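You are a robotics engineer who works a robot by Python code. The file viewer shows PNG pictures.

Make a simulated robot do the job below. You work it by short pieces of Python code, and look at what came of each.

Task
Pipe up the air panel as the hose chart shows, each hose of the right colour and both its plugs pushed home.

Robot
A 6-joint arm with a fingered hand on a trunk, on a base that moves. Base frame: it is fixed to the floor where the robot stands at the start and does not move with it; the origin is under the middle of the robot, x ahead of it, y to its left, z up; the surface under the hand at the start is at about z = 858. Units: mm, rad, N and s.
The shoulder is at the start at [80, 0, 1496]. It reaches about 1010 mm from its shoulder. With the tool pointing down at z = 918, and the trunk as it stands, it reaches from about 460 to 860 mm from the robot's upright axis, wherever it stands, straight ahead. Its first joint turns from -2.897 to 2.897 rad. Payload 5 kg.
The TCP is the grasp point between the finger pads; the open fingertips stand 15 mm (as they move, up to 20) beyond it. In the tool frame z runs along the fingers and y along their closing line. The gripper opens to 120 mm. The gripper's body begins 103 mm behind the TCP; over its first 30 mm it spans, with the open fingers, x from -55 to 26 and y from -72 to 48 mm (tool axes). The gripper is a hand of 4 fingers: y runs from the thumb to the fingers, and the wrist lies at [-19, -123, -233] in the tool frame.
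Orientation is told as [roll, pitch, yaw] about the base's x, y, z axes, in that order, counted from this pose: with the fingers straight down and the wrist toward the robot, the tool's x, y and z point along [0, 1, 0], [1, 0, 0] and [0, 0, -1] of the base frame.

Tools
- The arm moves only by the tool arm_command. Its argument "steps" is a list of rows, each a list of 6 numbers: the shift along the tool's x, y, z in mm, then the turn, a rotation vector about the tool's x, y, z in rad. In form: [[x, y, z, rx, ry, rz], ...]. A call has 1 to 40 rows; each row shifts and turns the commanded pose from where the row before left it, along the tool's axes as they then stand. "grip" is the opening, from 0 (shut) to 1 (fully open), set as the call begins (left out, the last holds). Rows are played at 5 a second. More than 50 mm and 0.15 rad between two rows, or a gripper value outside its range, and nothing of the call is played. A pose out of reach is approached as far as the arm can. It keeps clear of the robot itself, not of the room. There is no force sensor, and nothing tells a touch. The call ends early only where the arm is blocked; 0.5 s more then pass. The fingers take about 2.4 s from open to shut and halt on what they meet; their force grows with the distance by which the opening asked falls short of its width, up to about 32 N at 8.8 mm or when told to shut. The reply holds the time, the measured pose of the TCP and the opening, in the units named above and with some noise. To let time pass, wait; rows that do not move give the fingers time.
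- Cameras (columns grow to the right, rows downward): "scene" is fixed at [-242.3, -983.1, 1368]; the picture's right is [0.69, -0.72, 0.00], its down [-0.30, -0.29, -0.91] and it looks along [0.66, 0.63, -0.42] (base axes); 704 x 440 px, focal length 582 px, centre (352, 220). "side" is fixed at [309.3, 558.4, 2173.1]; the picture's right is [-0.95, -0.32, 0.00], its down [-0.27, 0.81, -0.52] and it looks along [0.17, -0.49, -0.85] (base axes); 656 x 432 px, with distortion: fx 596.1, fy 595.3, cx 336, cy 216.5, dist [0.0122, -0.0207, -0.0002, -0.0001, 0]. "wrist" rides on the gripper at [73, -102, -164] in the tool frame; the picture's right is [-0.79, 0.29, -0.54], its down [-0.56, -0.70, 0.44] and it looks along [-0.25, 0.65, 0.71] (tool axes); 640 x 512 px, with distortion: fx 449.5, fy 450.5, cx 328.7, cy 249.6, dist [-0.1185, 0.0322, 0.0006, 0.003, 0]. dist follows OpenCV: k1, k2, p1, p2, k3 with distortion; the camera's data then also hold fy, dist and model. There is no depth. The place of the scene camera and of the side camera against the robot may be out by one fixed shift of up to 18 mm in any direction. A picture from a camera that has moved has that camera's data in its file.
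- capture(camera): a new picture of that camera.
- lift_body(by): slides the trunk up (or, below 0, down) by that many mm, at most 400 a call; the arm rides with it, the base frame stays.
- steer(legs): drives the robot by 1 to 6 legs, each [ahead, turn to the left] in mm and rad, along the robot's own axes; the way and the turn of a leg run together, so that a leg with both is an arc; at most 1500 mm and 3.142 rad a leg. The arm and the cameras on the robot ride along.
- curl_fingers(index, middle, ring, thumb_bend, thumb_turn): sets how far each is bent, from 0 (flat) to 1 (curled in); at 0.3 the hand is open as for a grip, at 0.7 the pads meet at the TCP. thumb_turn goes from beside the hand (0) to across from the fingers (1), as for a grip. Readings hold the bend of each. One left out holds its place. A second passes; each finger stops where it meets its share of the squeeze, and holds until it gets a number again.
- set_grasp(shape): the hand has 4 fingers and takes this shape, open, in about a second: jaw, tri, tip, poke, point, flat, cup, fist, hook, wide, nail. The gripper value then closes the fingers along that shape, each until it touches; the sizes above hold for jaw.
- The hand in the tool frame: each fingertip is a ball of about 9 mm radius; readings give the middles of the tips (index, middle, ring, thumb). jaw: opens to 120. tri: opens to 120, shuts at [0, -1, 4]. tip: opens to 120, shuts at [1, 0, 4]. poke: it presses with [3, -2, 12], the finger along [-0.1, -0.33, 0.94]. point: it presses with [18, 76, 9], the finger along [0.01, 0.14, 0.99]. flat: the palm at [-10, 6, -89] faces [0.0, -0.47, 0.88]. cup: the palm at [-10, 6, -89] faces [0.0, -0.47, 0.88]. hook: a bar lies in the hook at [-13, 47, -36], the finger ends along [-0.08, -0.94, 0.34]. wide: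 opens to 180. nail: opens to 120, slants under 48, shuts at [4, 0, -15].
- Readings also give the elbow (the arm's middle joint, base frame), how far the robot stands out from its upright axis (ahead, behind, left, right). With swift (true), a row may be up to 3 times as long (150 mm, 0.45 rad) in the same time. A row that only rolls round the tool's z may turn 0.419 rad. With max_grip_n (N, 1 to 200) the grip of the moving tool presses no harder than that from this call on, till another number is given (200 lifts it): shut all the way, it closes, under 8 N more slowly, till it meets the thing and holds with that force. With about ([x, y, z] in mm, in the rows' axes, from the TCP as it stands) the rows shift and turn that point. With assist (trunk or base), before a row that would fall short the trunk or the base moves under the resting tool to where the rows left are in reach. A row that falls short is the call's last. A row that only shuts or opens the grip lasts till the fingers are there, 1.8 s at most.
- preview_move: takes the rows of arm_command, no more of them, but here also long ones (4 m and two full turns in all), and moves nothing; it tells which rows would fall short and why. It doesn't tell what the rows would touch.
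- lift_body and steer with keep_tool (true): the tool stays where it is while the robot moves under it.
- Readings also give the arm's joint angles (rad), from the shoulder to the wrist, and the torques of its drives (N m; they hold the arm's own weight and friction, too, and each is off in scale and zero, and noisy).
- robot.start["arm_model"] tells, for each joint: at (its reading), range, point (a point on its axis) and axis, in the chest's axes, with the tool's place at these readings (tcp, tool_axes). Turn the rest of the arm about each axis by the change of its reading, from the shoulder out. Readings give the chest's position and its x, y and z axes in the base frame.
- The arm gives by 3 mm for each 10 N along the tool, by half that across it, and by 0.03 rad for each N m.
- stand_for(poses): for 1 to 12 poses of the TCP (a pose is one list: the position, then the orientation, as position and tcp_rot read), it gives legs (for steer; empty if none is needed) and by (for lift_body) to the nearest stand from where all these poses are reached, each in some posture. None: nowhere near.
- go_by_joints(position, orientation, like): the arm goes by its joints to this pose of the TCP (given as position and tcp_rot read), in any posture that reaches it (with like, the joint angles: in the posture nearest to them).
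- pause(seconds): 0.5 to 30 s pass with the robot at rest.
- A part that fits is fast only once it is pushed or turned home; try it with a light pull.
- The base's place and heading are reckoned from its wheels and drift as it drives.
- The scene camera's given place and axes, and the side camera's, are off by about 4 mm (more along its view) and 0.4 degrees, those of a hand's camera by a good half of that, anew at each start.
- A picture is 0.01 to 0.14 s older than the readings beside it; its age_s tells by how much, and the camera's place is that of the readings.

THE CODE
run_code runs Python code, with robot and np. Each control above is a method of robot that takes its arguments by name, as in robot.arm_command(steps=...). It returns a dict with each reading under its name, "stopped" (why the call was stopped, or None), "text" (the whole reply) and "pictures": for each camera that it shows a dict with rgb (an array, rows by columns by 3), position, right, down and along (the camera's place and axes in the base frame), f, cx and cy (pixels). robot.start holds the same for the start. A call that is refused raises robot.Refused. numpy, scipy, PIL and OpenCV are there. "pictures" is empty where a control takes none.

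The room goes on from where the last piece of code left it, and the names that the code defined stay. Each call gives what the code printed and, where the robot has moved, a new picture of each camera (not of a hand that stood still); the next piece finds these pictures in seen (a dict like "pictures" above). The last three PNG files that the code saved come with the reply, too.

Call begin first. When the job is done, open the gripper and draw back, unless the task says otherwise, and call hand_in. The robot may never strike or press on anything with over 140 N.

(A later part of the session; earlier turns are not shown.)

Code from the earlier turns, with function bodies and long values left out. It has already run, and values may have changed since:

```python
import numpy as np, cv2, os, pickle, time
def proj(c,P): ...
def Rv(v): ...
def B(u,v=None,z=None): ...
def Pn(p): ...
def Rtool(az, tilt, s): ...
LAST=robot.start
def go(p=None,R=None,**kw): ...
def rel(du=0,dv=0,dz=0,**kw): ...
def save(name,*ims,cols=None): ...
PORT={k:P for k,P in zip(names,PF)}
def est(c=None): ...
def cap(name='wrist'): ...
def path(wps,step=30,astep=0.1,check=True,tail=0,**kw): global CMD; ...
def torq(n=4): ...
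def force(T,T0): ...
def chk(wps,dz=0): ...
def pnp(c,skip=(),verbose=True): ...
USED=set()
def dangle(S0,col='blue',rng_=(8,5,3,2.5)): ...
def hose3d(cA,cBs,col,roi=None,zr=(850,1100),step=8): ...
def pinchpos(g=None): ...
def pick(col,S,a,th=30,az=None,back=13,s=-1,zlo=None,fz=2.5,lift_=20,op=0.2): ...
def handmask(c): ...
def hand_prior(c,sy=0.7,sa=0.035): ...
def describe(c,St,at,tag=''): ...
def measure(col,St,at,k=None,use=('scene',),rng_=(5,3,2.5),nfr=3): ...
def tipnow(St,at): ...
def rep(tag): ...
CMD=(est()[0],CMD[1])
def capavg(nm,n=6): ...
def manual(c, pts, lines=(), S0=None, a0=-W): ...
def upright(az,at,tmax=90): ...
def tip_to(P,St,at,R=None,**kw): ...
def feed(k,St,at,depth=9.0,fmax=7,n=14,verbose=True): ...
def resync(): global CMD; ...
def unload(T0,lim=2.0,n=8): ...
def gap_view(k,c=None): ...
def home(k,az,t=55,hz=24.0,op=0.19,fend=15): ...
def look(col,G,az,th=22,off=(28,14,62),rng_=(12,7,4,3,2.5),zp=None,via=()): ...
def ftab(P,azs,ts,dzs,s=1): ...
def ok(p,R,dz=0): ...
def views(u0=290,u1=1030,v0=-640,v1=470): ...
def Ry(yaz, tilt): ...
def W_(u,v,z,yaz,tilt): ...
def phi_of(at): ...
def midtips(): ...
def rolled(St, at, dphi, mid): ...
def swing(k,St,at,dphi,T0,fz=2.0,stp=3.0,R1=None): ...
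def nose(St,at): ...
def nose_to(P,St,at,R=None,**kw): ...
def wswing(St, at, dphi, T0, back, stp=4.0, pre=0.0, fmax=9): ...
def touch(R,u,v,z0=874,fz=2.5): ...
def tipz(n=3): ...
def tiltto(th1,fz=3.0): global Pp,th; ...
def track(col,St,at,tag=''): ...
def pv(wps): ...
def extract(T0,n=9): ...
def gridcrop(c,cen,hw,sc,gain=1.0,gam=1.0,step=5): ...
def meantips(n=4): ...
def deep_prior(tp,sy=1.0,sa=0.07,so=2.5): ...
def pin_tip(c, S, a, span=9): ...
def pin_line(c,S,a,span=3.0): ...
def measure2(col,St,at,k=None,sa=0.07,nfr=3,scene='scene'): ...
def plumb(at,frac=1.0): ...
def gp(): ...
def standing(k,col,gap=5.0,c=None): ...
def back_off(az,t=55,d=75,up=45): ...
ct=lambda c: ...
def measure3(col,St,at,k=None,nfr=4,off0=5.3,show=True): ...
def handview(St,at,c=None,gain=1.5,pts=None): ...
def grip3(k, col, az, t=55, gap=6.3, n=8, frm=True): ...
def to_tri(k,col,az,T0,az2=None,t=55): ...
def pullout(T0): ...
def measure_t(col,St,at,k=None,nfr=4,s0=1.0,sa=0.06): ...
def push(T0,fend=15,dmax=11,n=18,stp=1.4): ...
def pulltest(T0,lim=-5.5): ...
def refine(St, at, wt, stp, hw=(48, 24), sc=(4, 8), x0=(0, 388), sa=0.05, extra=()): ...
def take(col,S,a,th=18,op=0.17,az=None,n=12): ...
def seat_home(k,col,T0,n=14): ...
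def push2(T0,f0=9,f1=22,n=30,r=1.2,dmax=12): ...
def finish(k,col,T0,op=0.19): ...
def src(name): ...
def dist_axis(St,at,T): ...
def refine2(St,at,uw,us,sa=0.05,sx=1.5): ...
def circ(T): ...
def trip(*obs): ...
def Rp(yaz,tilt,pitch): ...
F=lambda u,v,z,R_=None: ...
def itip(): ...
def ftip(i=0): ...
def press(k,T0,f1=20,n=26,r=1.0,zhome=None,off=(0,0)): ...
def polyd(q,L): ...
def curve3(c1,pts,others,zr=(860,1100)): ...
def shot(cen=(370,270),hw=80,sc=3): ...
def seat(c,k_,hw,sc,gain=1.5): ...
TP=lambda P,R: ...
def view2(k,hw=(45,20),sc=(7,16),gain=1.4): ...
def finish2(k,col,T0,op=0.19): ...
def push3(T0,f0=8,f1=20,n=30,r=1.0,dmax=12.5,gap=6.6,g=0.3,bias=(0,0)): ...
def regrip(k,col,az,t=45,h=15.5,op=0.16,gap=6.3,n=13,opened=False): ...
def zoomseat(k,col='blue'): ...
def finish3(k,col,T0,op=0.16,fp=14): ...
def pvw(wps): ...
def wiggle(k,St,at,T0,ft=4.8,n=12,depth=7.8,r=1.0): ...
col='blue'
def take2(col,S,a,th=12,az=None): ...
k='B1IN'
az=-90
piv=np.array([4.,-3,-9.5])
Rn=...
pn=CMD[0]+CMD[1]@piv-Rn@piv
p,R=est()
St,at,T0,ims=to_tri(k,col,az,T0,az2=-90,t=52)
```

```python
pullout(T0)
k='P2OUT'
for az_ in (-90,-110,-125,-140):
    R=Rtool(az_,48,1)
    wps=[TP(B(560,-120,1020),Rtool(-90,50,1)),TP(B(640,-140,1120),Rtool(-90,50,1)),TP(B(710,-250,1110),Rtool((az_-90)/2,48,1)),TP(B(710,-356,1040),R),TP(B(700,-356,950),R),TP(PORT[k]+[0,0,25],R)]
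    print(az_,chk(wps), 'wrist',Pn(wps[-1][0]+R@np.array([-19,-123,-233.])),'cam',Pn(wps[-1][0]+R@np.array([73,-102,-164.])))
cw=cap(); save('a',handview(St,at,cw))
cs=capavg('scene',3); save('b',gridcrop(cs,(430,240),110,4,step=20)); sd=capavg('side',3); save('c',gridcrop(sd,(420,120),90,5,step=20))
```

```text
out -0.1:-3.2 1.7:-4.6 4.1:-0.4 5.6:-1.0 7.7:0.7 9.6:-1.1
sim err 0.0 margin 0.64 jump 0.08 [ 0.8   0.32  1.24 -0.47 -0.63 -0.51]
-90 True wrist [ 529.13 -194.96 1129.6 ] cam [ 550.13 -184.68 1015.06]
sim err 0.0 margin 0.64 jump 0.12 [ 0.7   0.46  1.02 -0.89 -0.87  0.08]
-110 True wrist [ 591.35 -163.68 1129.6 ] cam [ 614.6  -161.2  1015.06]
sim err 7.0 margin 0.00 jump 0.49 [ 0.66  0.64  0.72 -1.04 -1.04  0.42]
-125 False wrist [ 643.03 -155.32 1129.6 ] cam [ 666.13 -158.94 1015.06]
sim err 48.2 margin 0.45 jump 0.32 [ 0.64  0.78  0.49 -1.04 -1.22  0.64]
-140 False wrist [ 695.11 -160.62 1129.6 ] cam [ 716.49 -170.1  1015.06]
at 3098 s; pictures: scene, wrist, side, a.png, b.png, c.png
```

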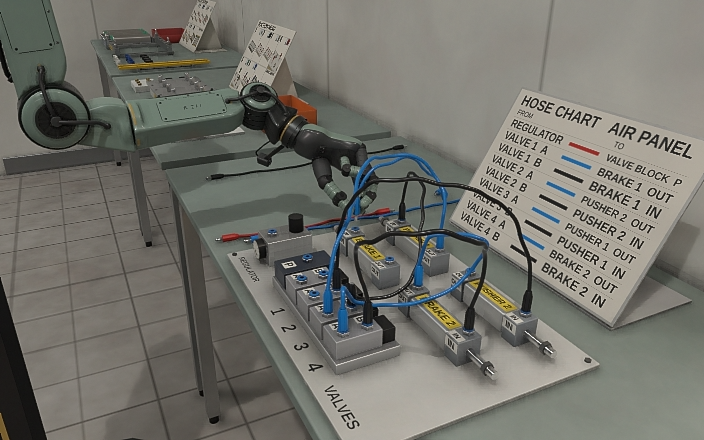

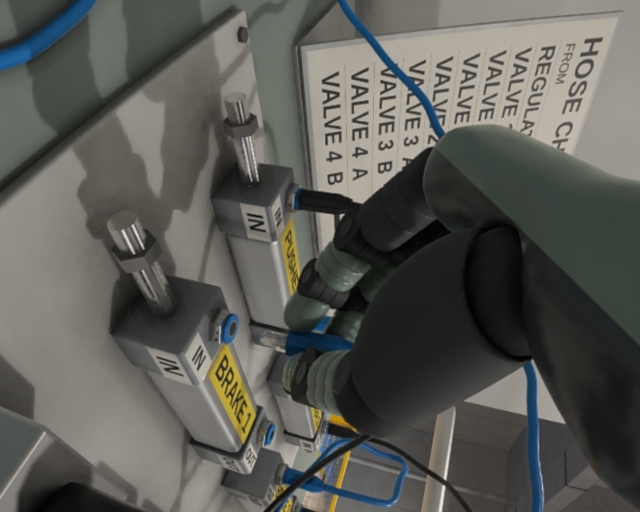

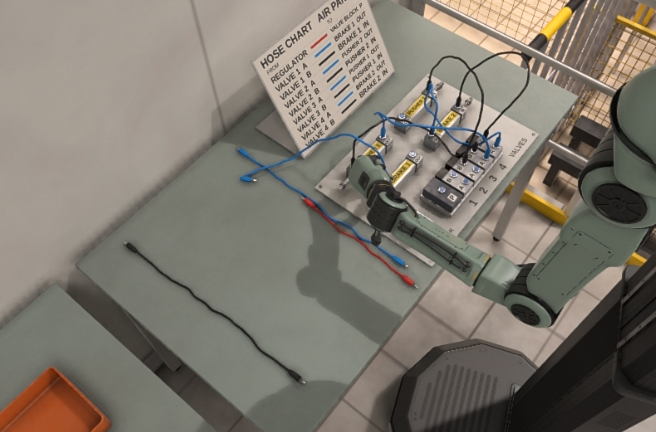

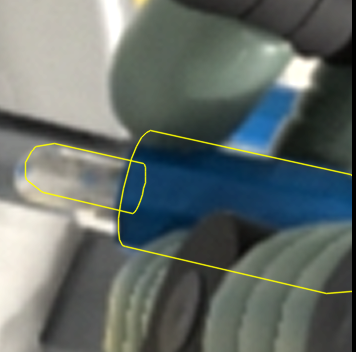

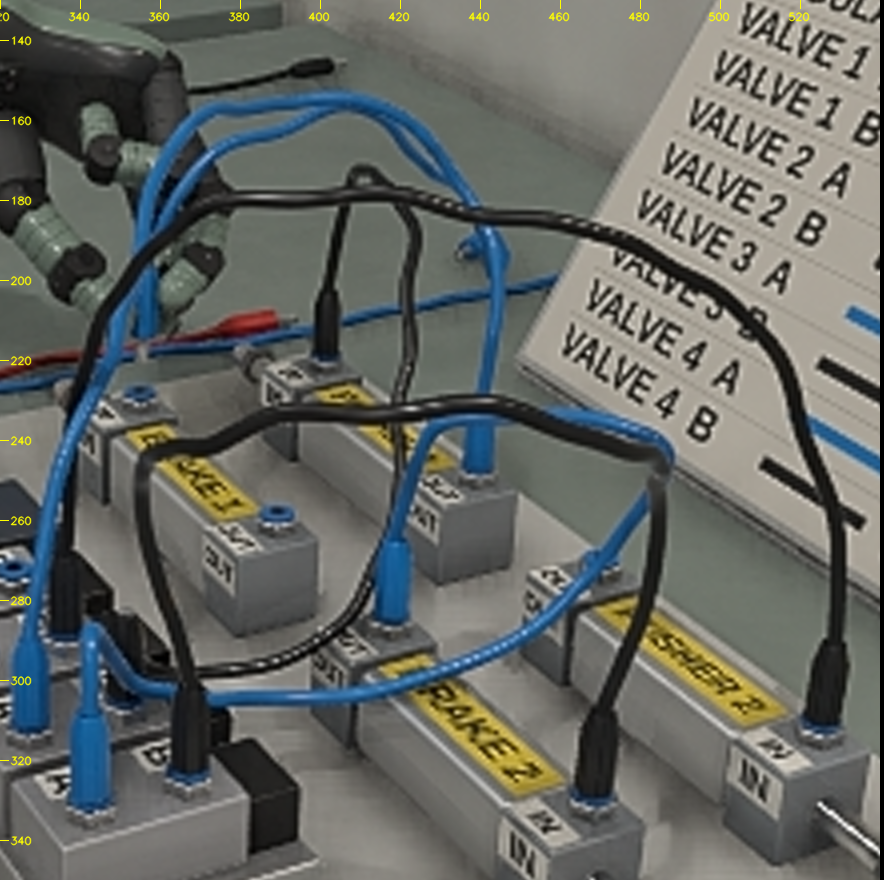

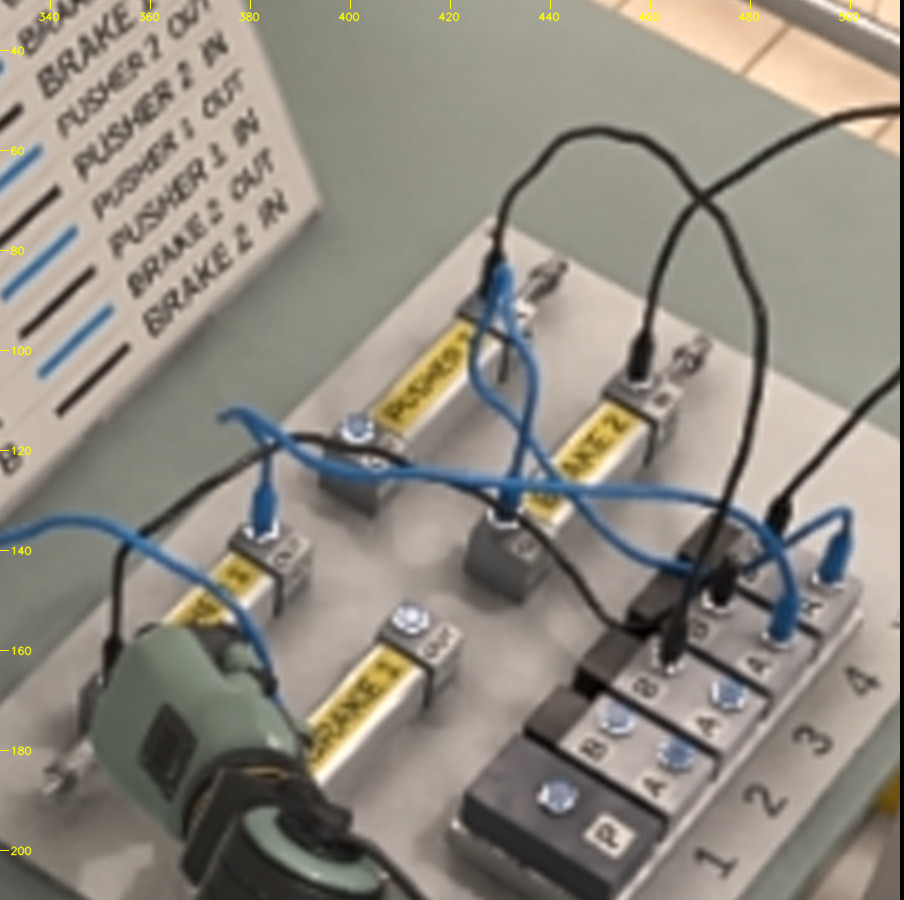

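```python
az=-100
R=Rtool(az,48,1)
wps=[TP(B(560,-110,1020),Rtool(-90,50,1)),TP(B(640,-110,1100),Rtool(-90,50,1)),TP(B(715,-170,1100),Rtool(-92,48,1))]
assert chk(wps); path(wps,step=20,tail=1)
cw=cap(); save('a',handview(St,at,cw)); print(LAST['gripper_width'])
```

```text
sim err 0.0 margin 0.64 jump 0.08 [ 0.41  0.42  1.58 -0.66 -1.23 -0.36]
6.0
at 3102 s; pictures: scene, wrist, side, a.png
```

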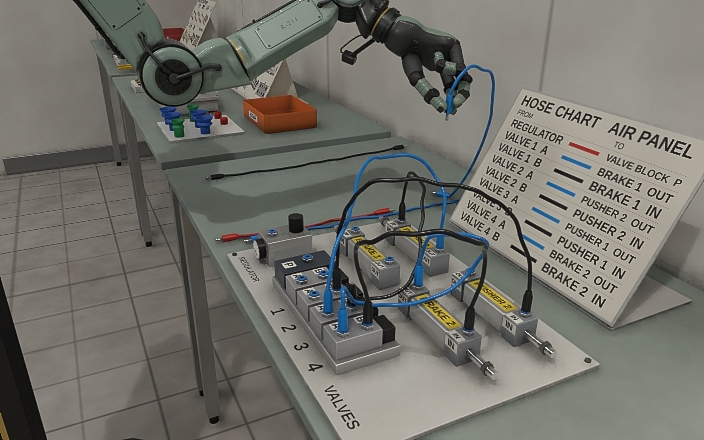

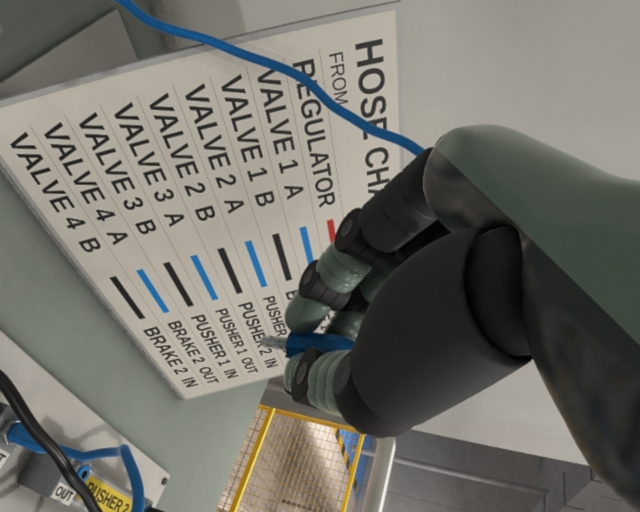

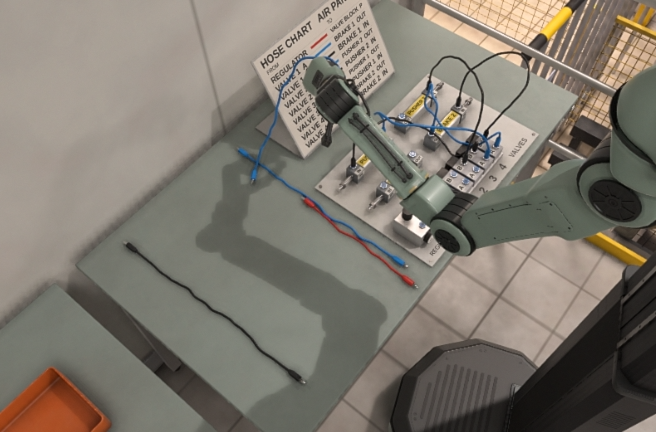

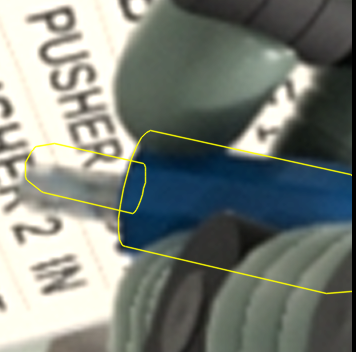

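```python
print('elbow',Pn(np.array(LAST['elbow'])))
wps=[TP(B(725,-260,1070),Rtool(-96,48,1)),TP(B(725,-350,1010),R)]
assert chk(wps); path(wps,step=16,tail=1)
cw=cap(); save('a',handview(St,at,cw)); print(LAST['gripper_width'],'elbow',Pn(np.array(LAST['elbow'])))
```

```text
elbow [ 277.65   16.35 1189.1 ]
sim err 0.0 margin 0.81 jump 0.10 [ 0.69  0.57  1.07 -0.7  -0.86 -0.21]
5.9 elbow [ 312.36  -60.3  1223.6 ]
at 3106 s; pictures: scene, wrist, side, a.png
```

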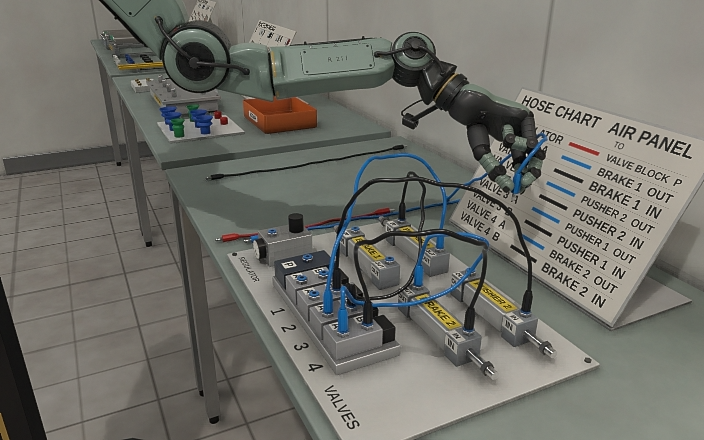

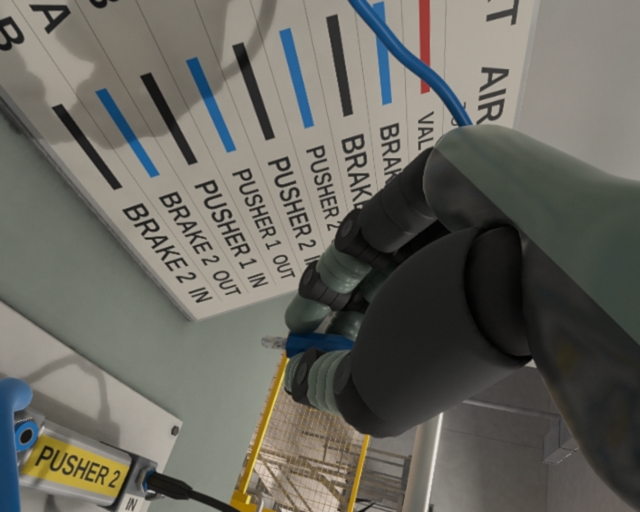

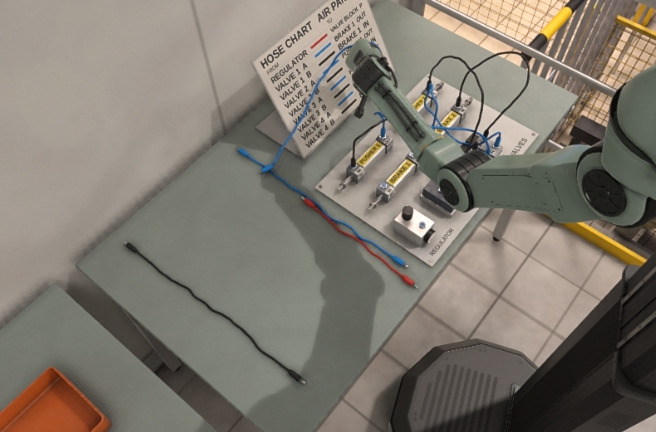

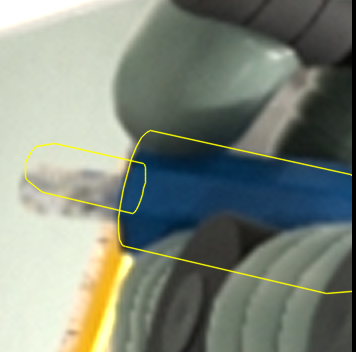

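```python
az=-90; R=Rtool(az,48,1)
wps=[TP(B(705,-360,1010),R),TP(B(703,-360,950),R)]
assert chk(wps); path(wps,step=12,tail=1)
cw=cap(); save('a',handview(St,at,cw)); print(LAST['gripper_width'],'elbow',Pn(np.array(LAST['elbow'])))
```

```text
sim err 0.0 margin 1.03 jump 0.18 [ 0.77  0.47  1.07 -0.53 -0.63 -0.43]
5.9 elbow [ 273.52  -61.77 1199.  ]
at 3108 s; pictures: scene, wrist, side, a.png
```

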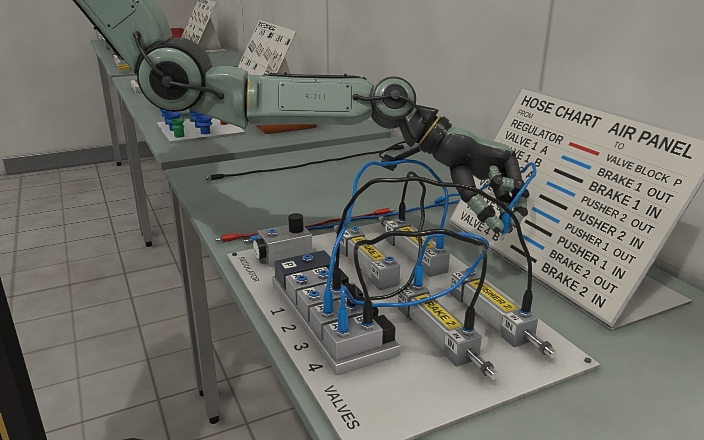

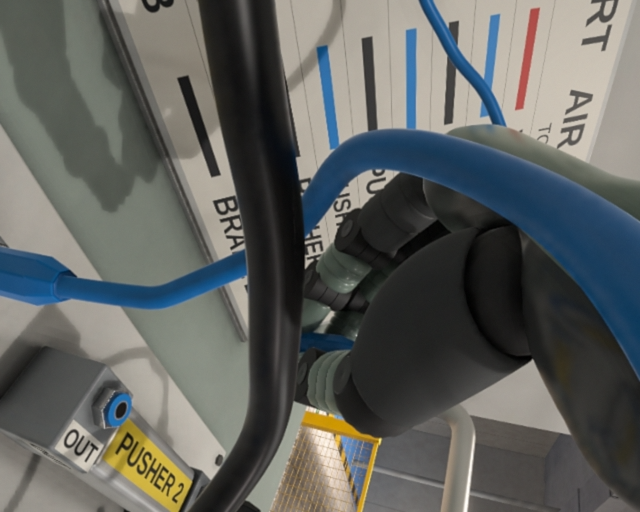

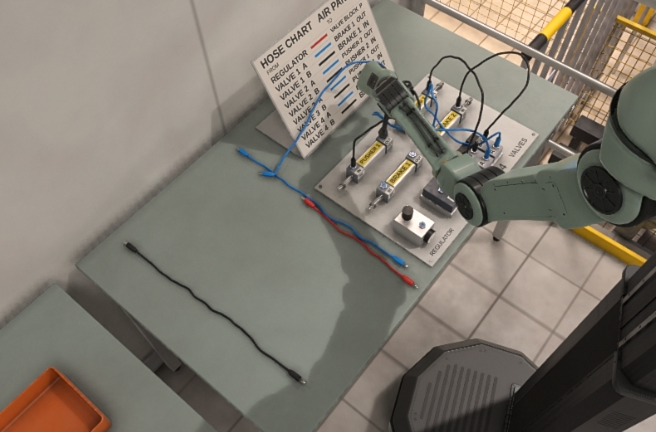

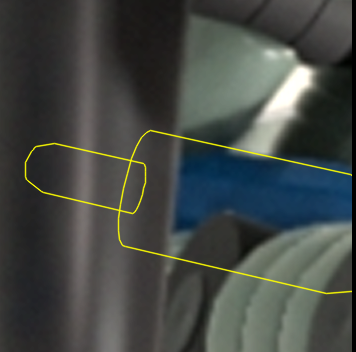

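```python
wps=[TP(B(670,-357,945),R),TP(PORT[k]+[0,0,26],R)]
assert chk(wps); path(wps,step=8,tail=2)
cw=cap(); cs=capavg('scene',4); print(LAST['gripper_width'])
save('a',gridcrop(cw,(305,338),50,6,step=10,gain=1.4),gridcrop(cs,proj(cs,PORT[k]+[0,0,35])[0],30,10,step=5,gain=1.3))
```

```text
sim err 0.0 margin 1.10 jump 0.06 [ 0.8   0.32  1.24 -0.47 -0.64 -0.51]
5.9
at 3110 s; pictures: scene, wrist, side, a.png
```

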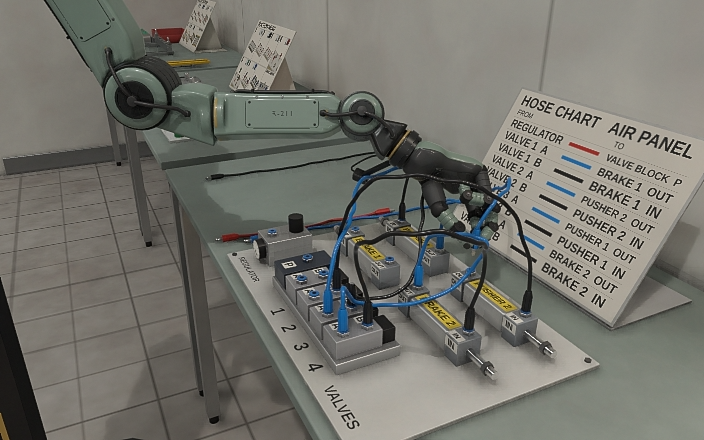

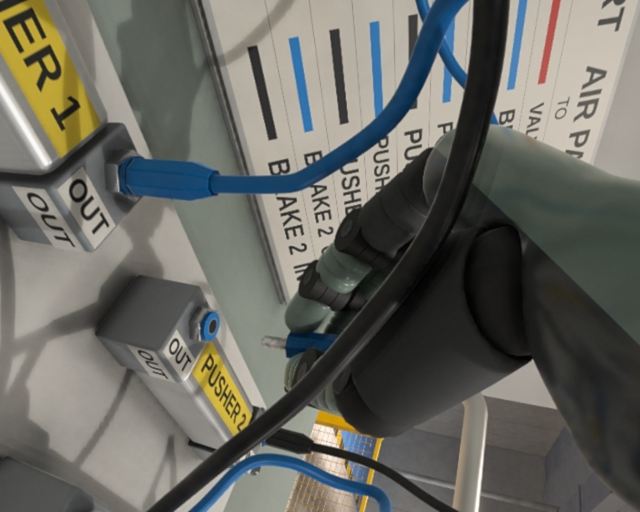

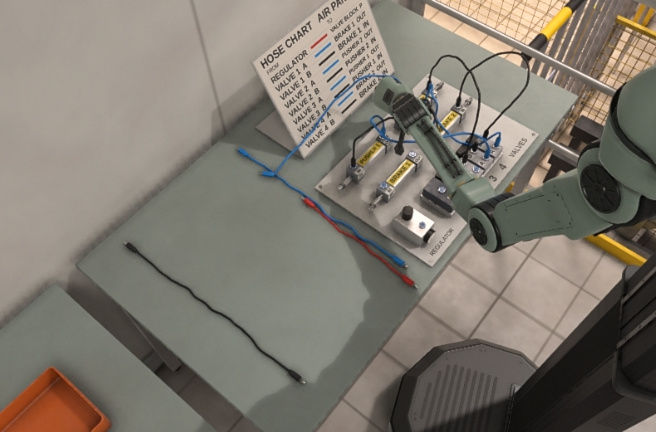

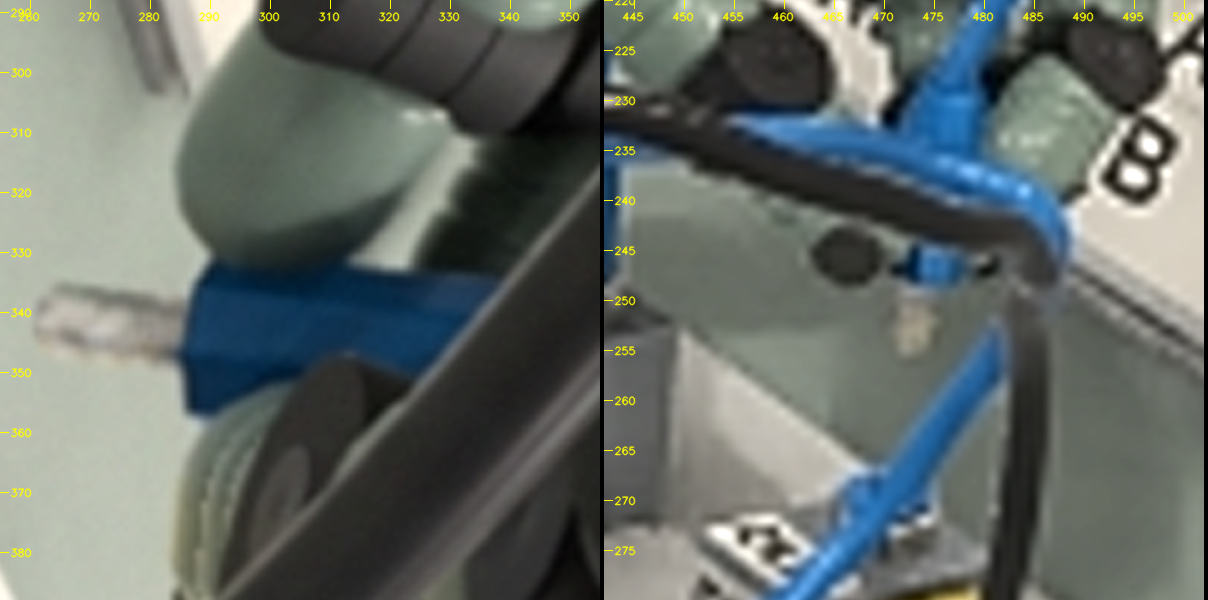

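```python
cwp=pnp(cw); p,_=cwp['est']
St,at,S,a=manual(cwp,[(cwp,15.2,(262.5,340.2)),(cs,15.2,(472.7,255.3)),(cs,-32,(477,228.5)),(cwp,0,(289.5,344.0))],[(cwp,(330,347.5))],S0=p)
print('tip-port',Pn(S+a*14-PORT[k]),'axis',Pn(a))
tip_to(PORT[k]+[0,0,7],St,at,plumb(at,.8),step=5,astep=0.04,tail=2,check=False)
save('a',*view2(k))
```

```text
pnp ['P2OUT'] shift [0.1  0.04 0.02] res 0.01
res [-1.2  0.2  0.4  0.7 -0.5 -0.1  1.3 -0.4 -0.2]
manual S [ 8.36 -2.65 13.2 ] phi 45.3 yaw -3.9 grip 8.4 off [-2.98  1.97  3.14] w 5.9
tip-port [-0.07 -3.24 27.34] axis [-0.07 -0.06 -1.  ]
tip-port [-0.86 -2.3   6.96] axis [-0.01 -0.02 -1.  ]
at 3112 s; pictures: scene, wrist, side, a.png
```

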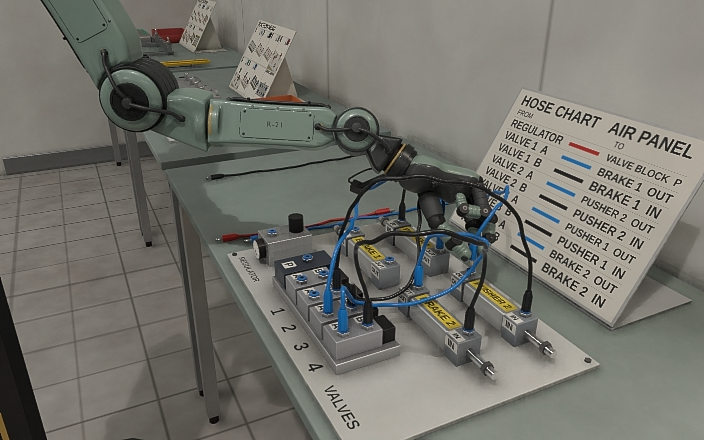

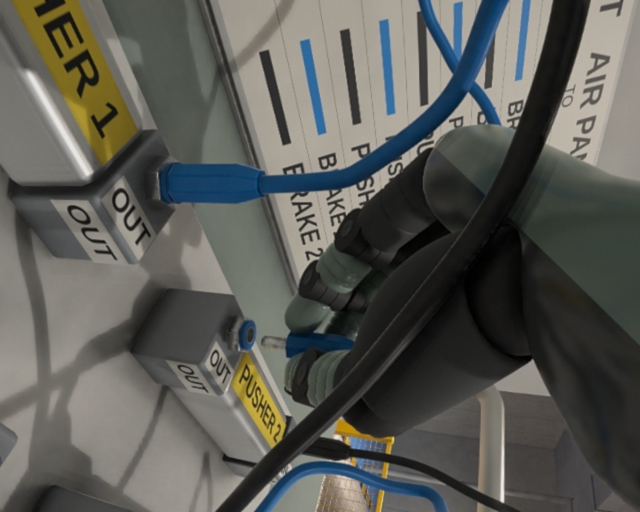

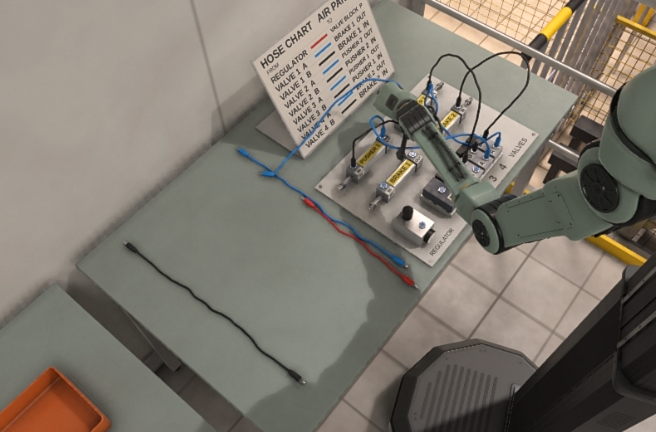

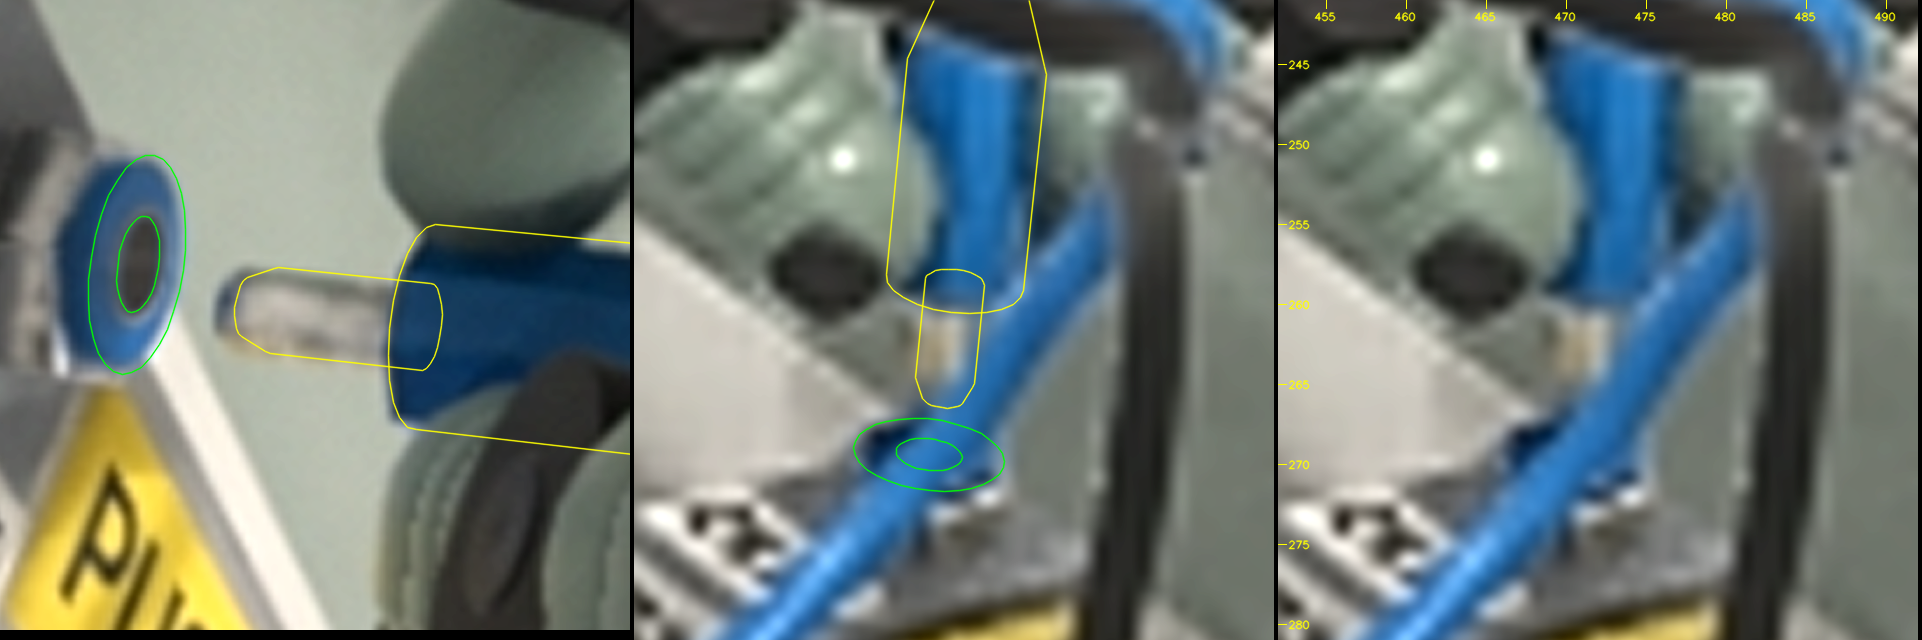

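```python
print('est tip',Pn(tipnow(St,at)-PORT[k]))
rel(0.8,2.2,-2.5,check=False,tail=2)
print('est tip',Pn(tipnow(St,at)-PORT[k]))
save('a',*view2(k))
```

```text
est tip [-0.9  -2.63  7.23]
est tip [-0.4  -0.43  5.35]
tip-port [-0.05 -0.    5.13] axis [-0.01 -0.02 -1.  ]
at 3113 s; pictures: scene, wrist, side, a.png
```

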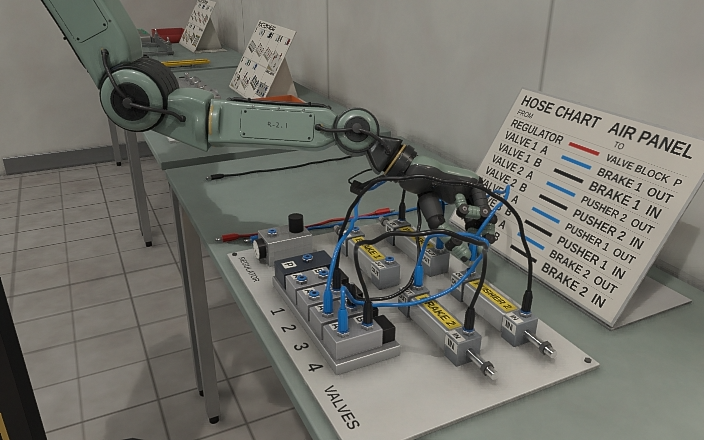

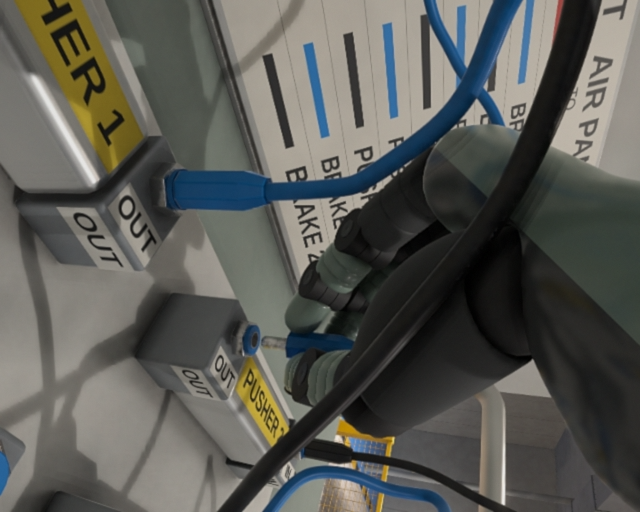

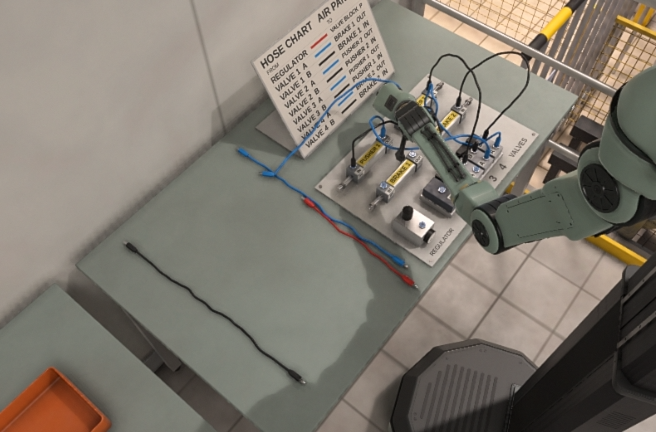

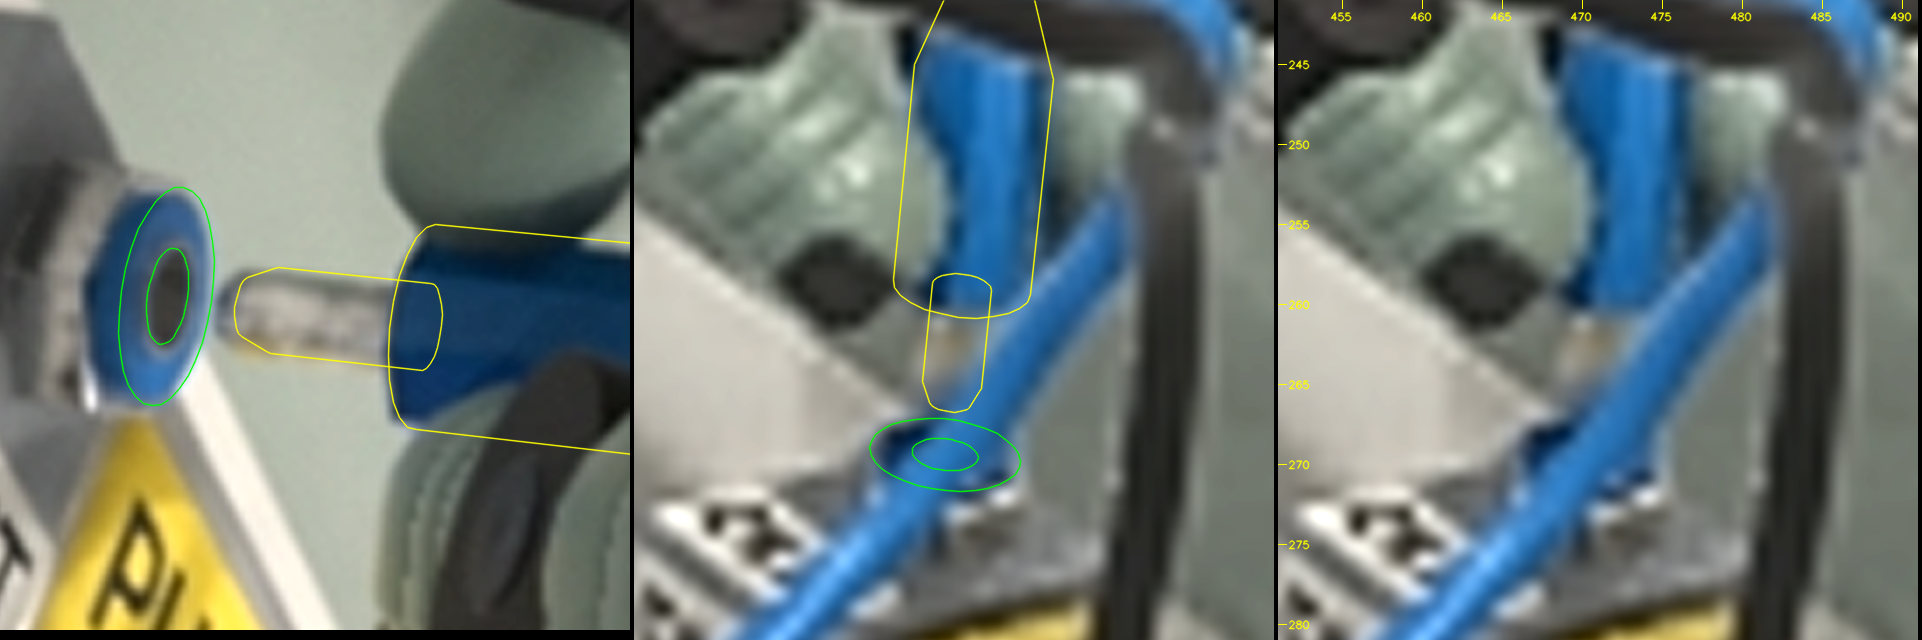

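```python
z,f,T0=feed(k,St,at,depth=7.8,fmax=6)
if z>-6.8: z=wiggle(k,St,at,T0)
save('a',*view2(k))
```

```text
feed z:F 3.0:-1.4 1.3:0.3 -0.2:-0.2 -1.6:-0.7 -3.3:-1.6 -4.5:1.0 -4.9:1.8 -5.7:4.2 -8.3:2.8 -8.9:2.6 -9.4:5.0 last F [ 2.43 -1.51  5.03] xy [0.97 0.71]
tip-port [ 0.88  0.79 -9.58] axis [-0.01 -0.02 -1.  ]
at 3126 s; pictures: scene, wrist, side, a.png
```

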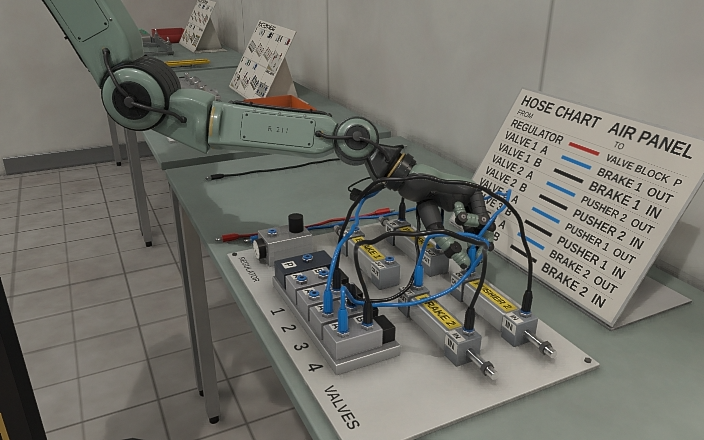

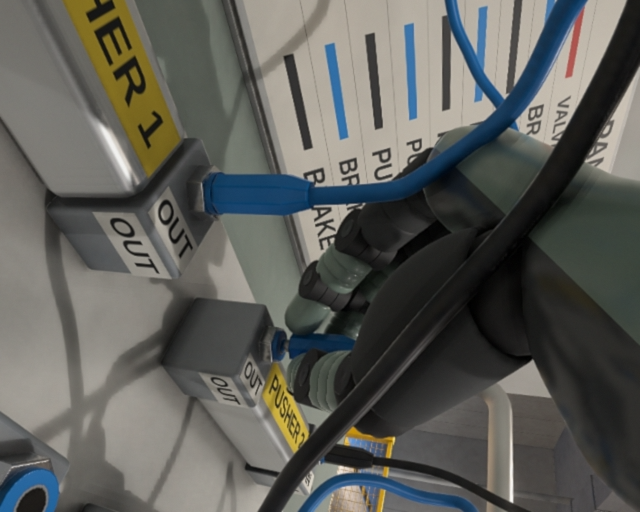

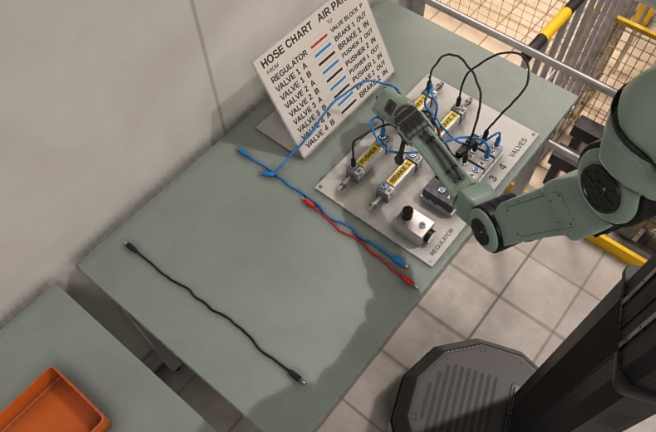

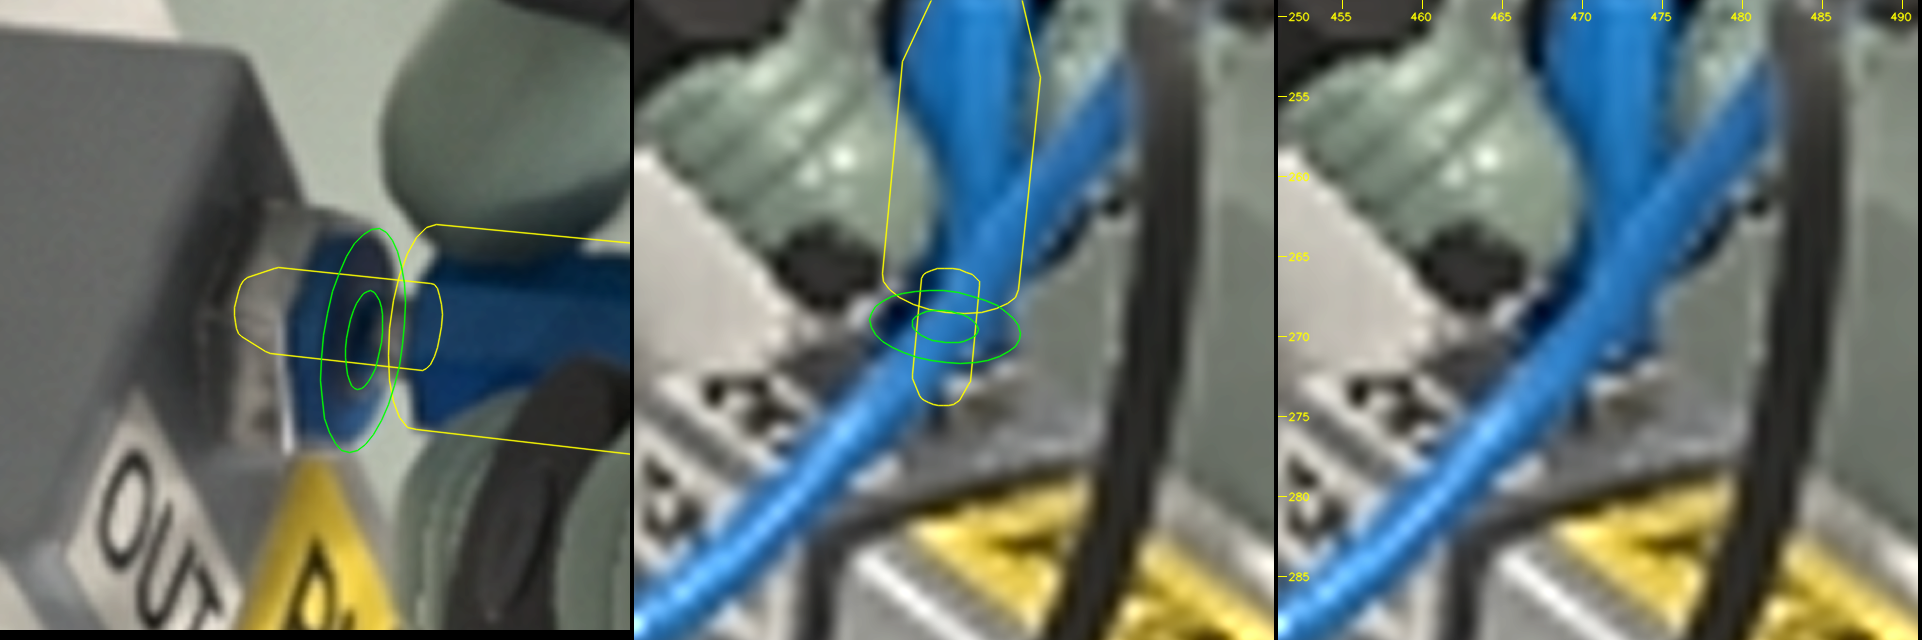

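```python
unload(T0)
T0,ims=regrip(k,col,az,t=42,n=15); save('a',*ims)
```

```text
sim err 0.0 margin 1.13 jump 0.14 [ 0.83  0.35  1.17 -0.34 -0.62 -0.56]
servo [ 0.    0.02 -0.08]
standing P2OUT gap 6.5 lean [-0.07  0.02] n 84 rms 0.65
regrip w 3.4 [[10.3, 9.4, 4.8], [-11.8, 11.3, 5.6], [-33.3, -6.8, -76.9], [-0.2, -13.8, 2.9]] [-1.54  1.78  2.32]
at 3136 s; pictures: scene, wrist, side, a.png
```

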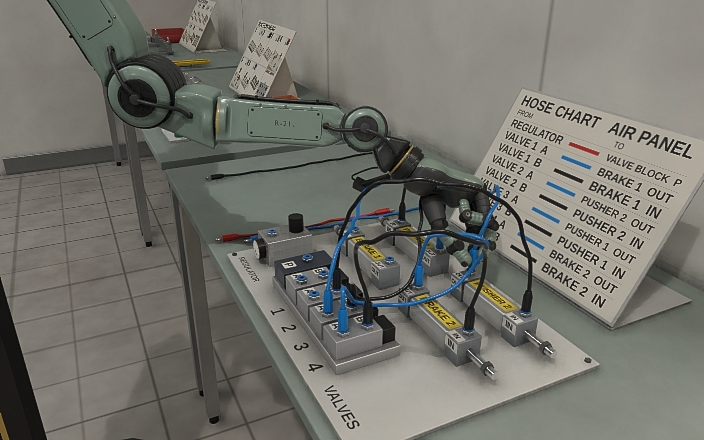

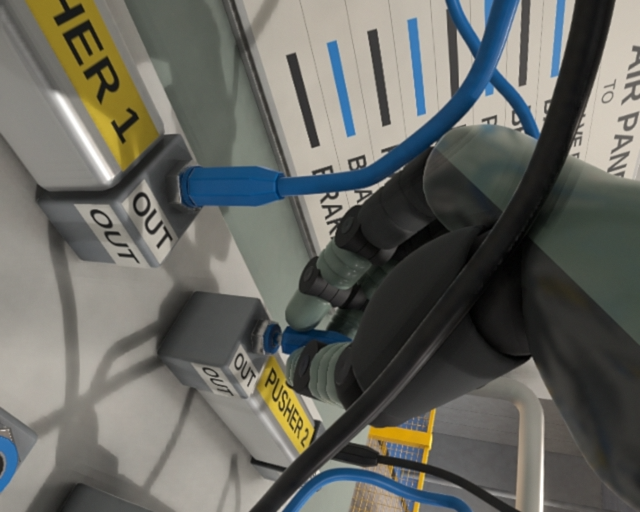

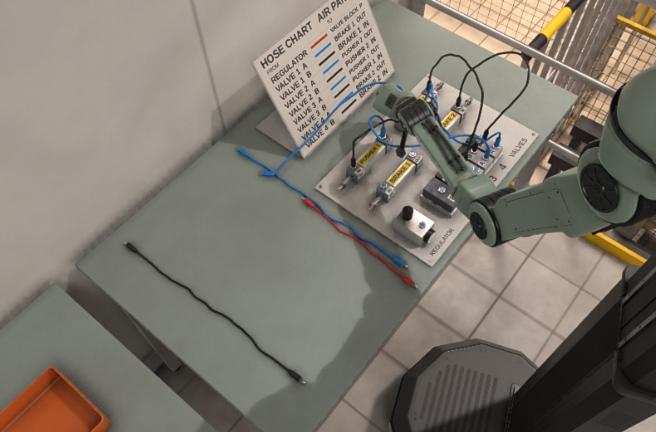

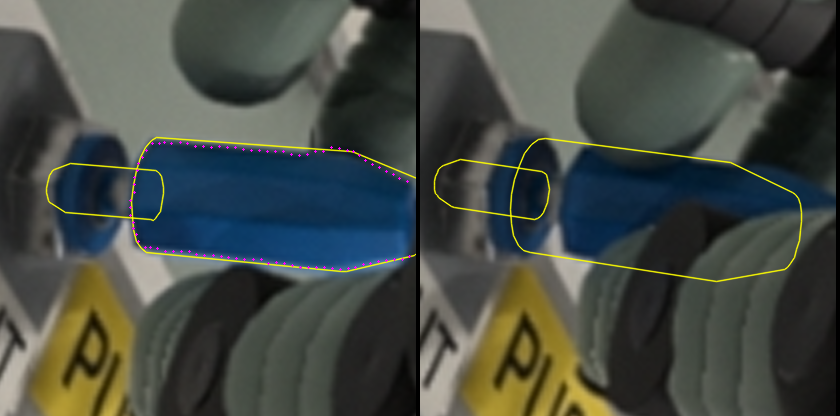

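```python
push3(T0,gap=8,dmax=13,lim=1.8,r=1.2)
save('a',zoomseat(k,col),gap_view(k))
```

```text
push travel:F 0.5:4.5(-1,1) 1.9:5.2(0,-0) 1.3:7.1(0,1) 1.5:5.9(2,-0) 1.1:10.1(-1,2) 1.9:9.9(-3,2) 2.1:8.6(-1,-0) 2.2:8.6(0,-1) 2.8:10.4(-0,1) 4.2:8.0(3,0) 3.5:11.2(1,3) 5.5:11.1(-0,1) 6.1:14.1(-3,1) 5.9:14.1(-1,-1) 6.5:13.5(2,-1) 9.9:14.3(-0,3) 10.9:12.2(2,1) 10.7:19.0(-3,5) xy [-0.4  1.8]
at 3156 s; pictures: scene, wrist, side, a.png
```

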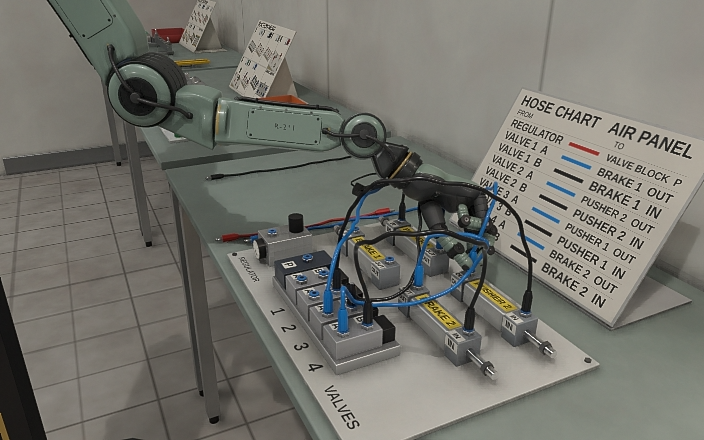

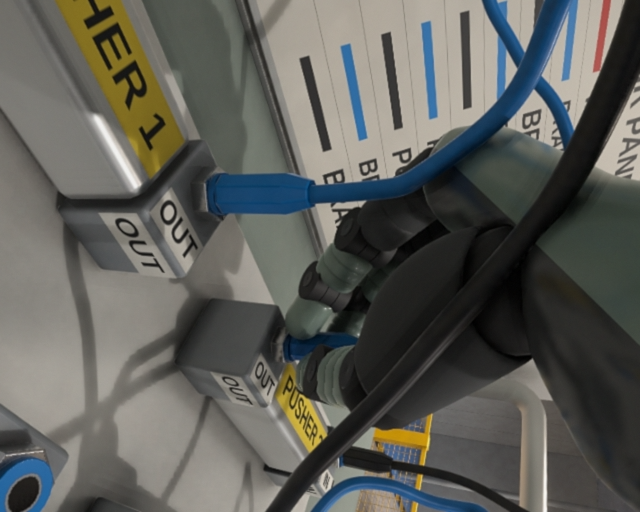

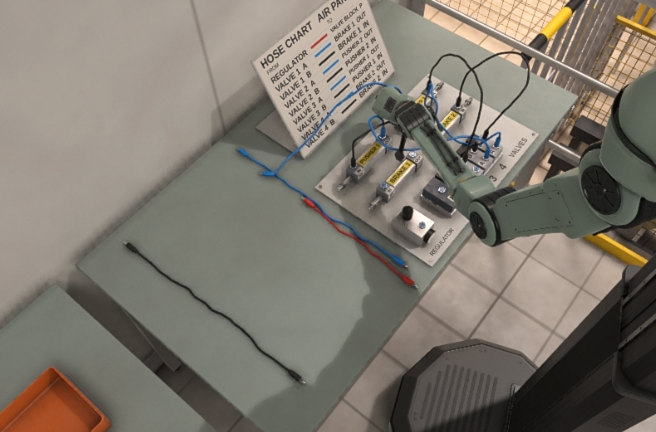

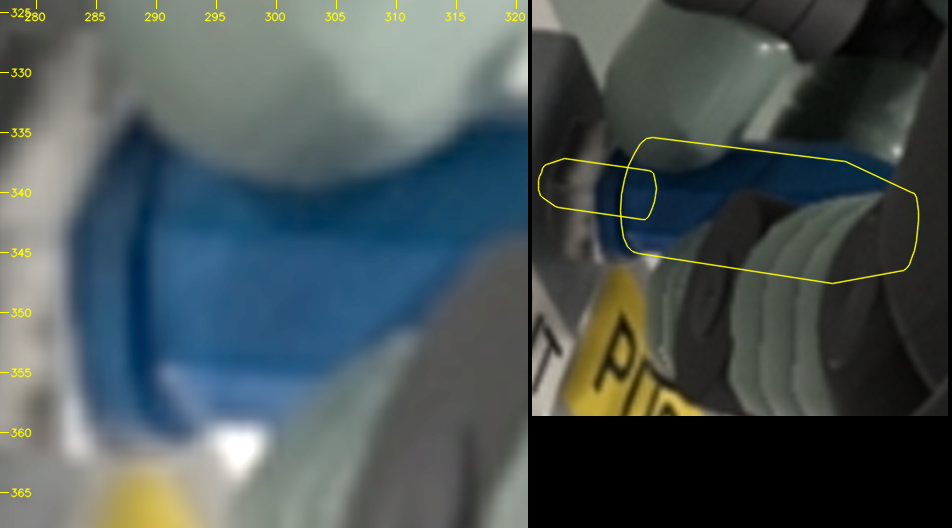

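```python
unload(T0); ims=finish3(k,col,T0); save('a',*ims); USED.add(k)
```

```text
pull F -5.9 rise 0.3
pressed again [-3.55  1.74 17.43]
at 3182 s; pictures: scene, wrist, side, a.png
```

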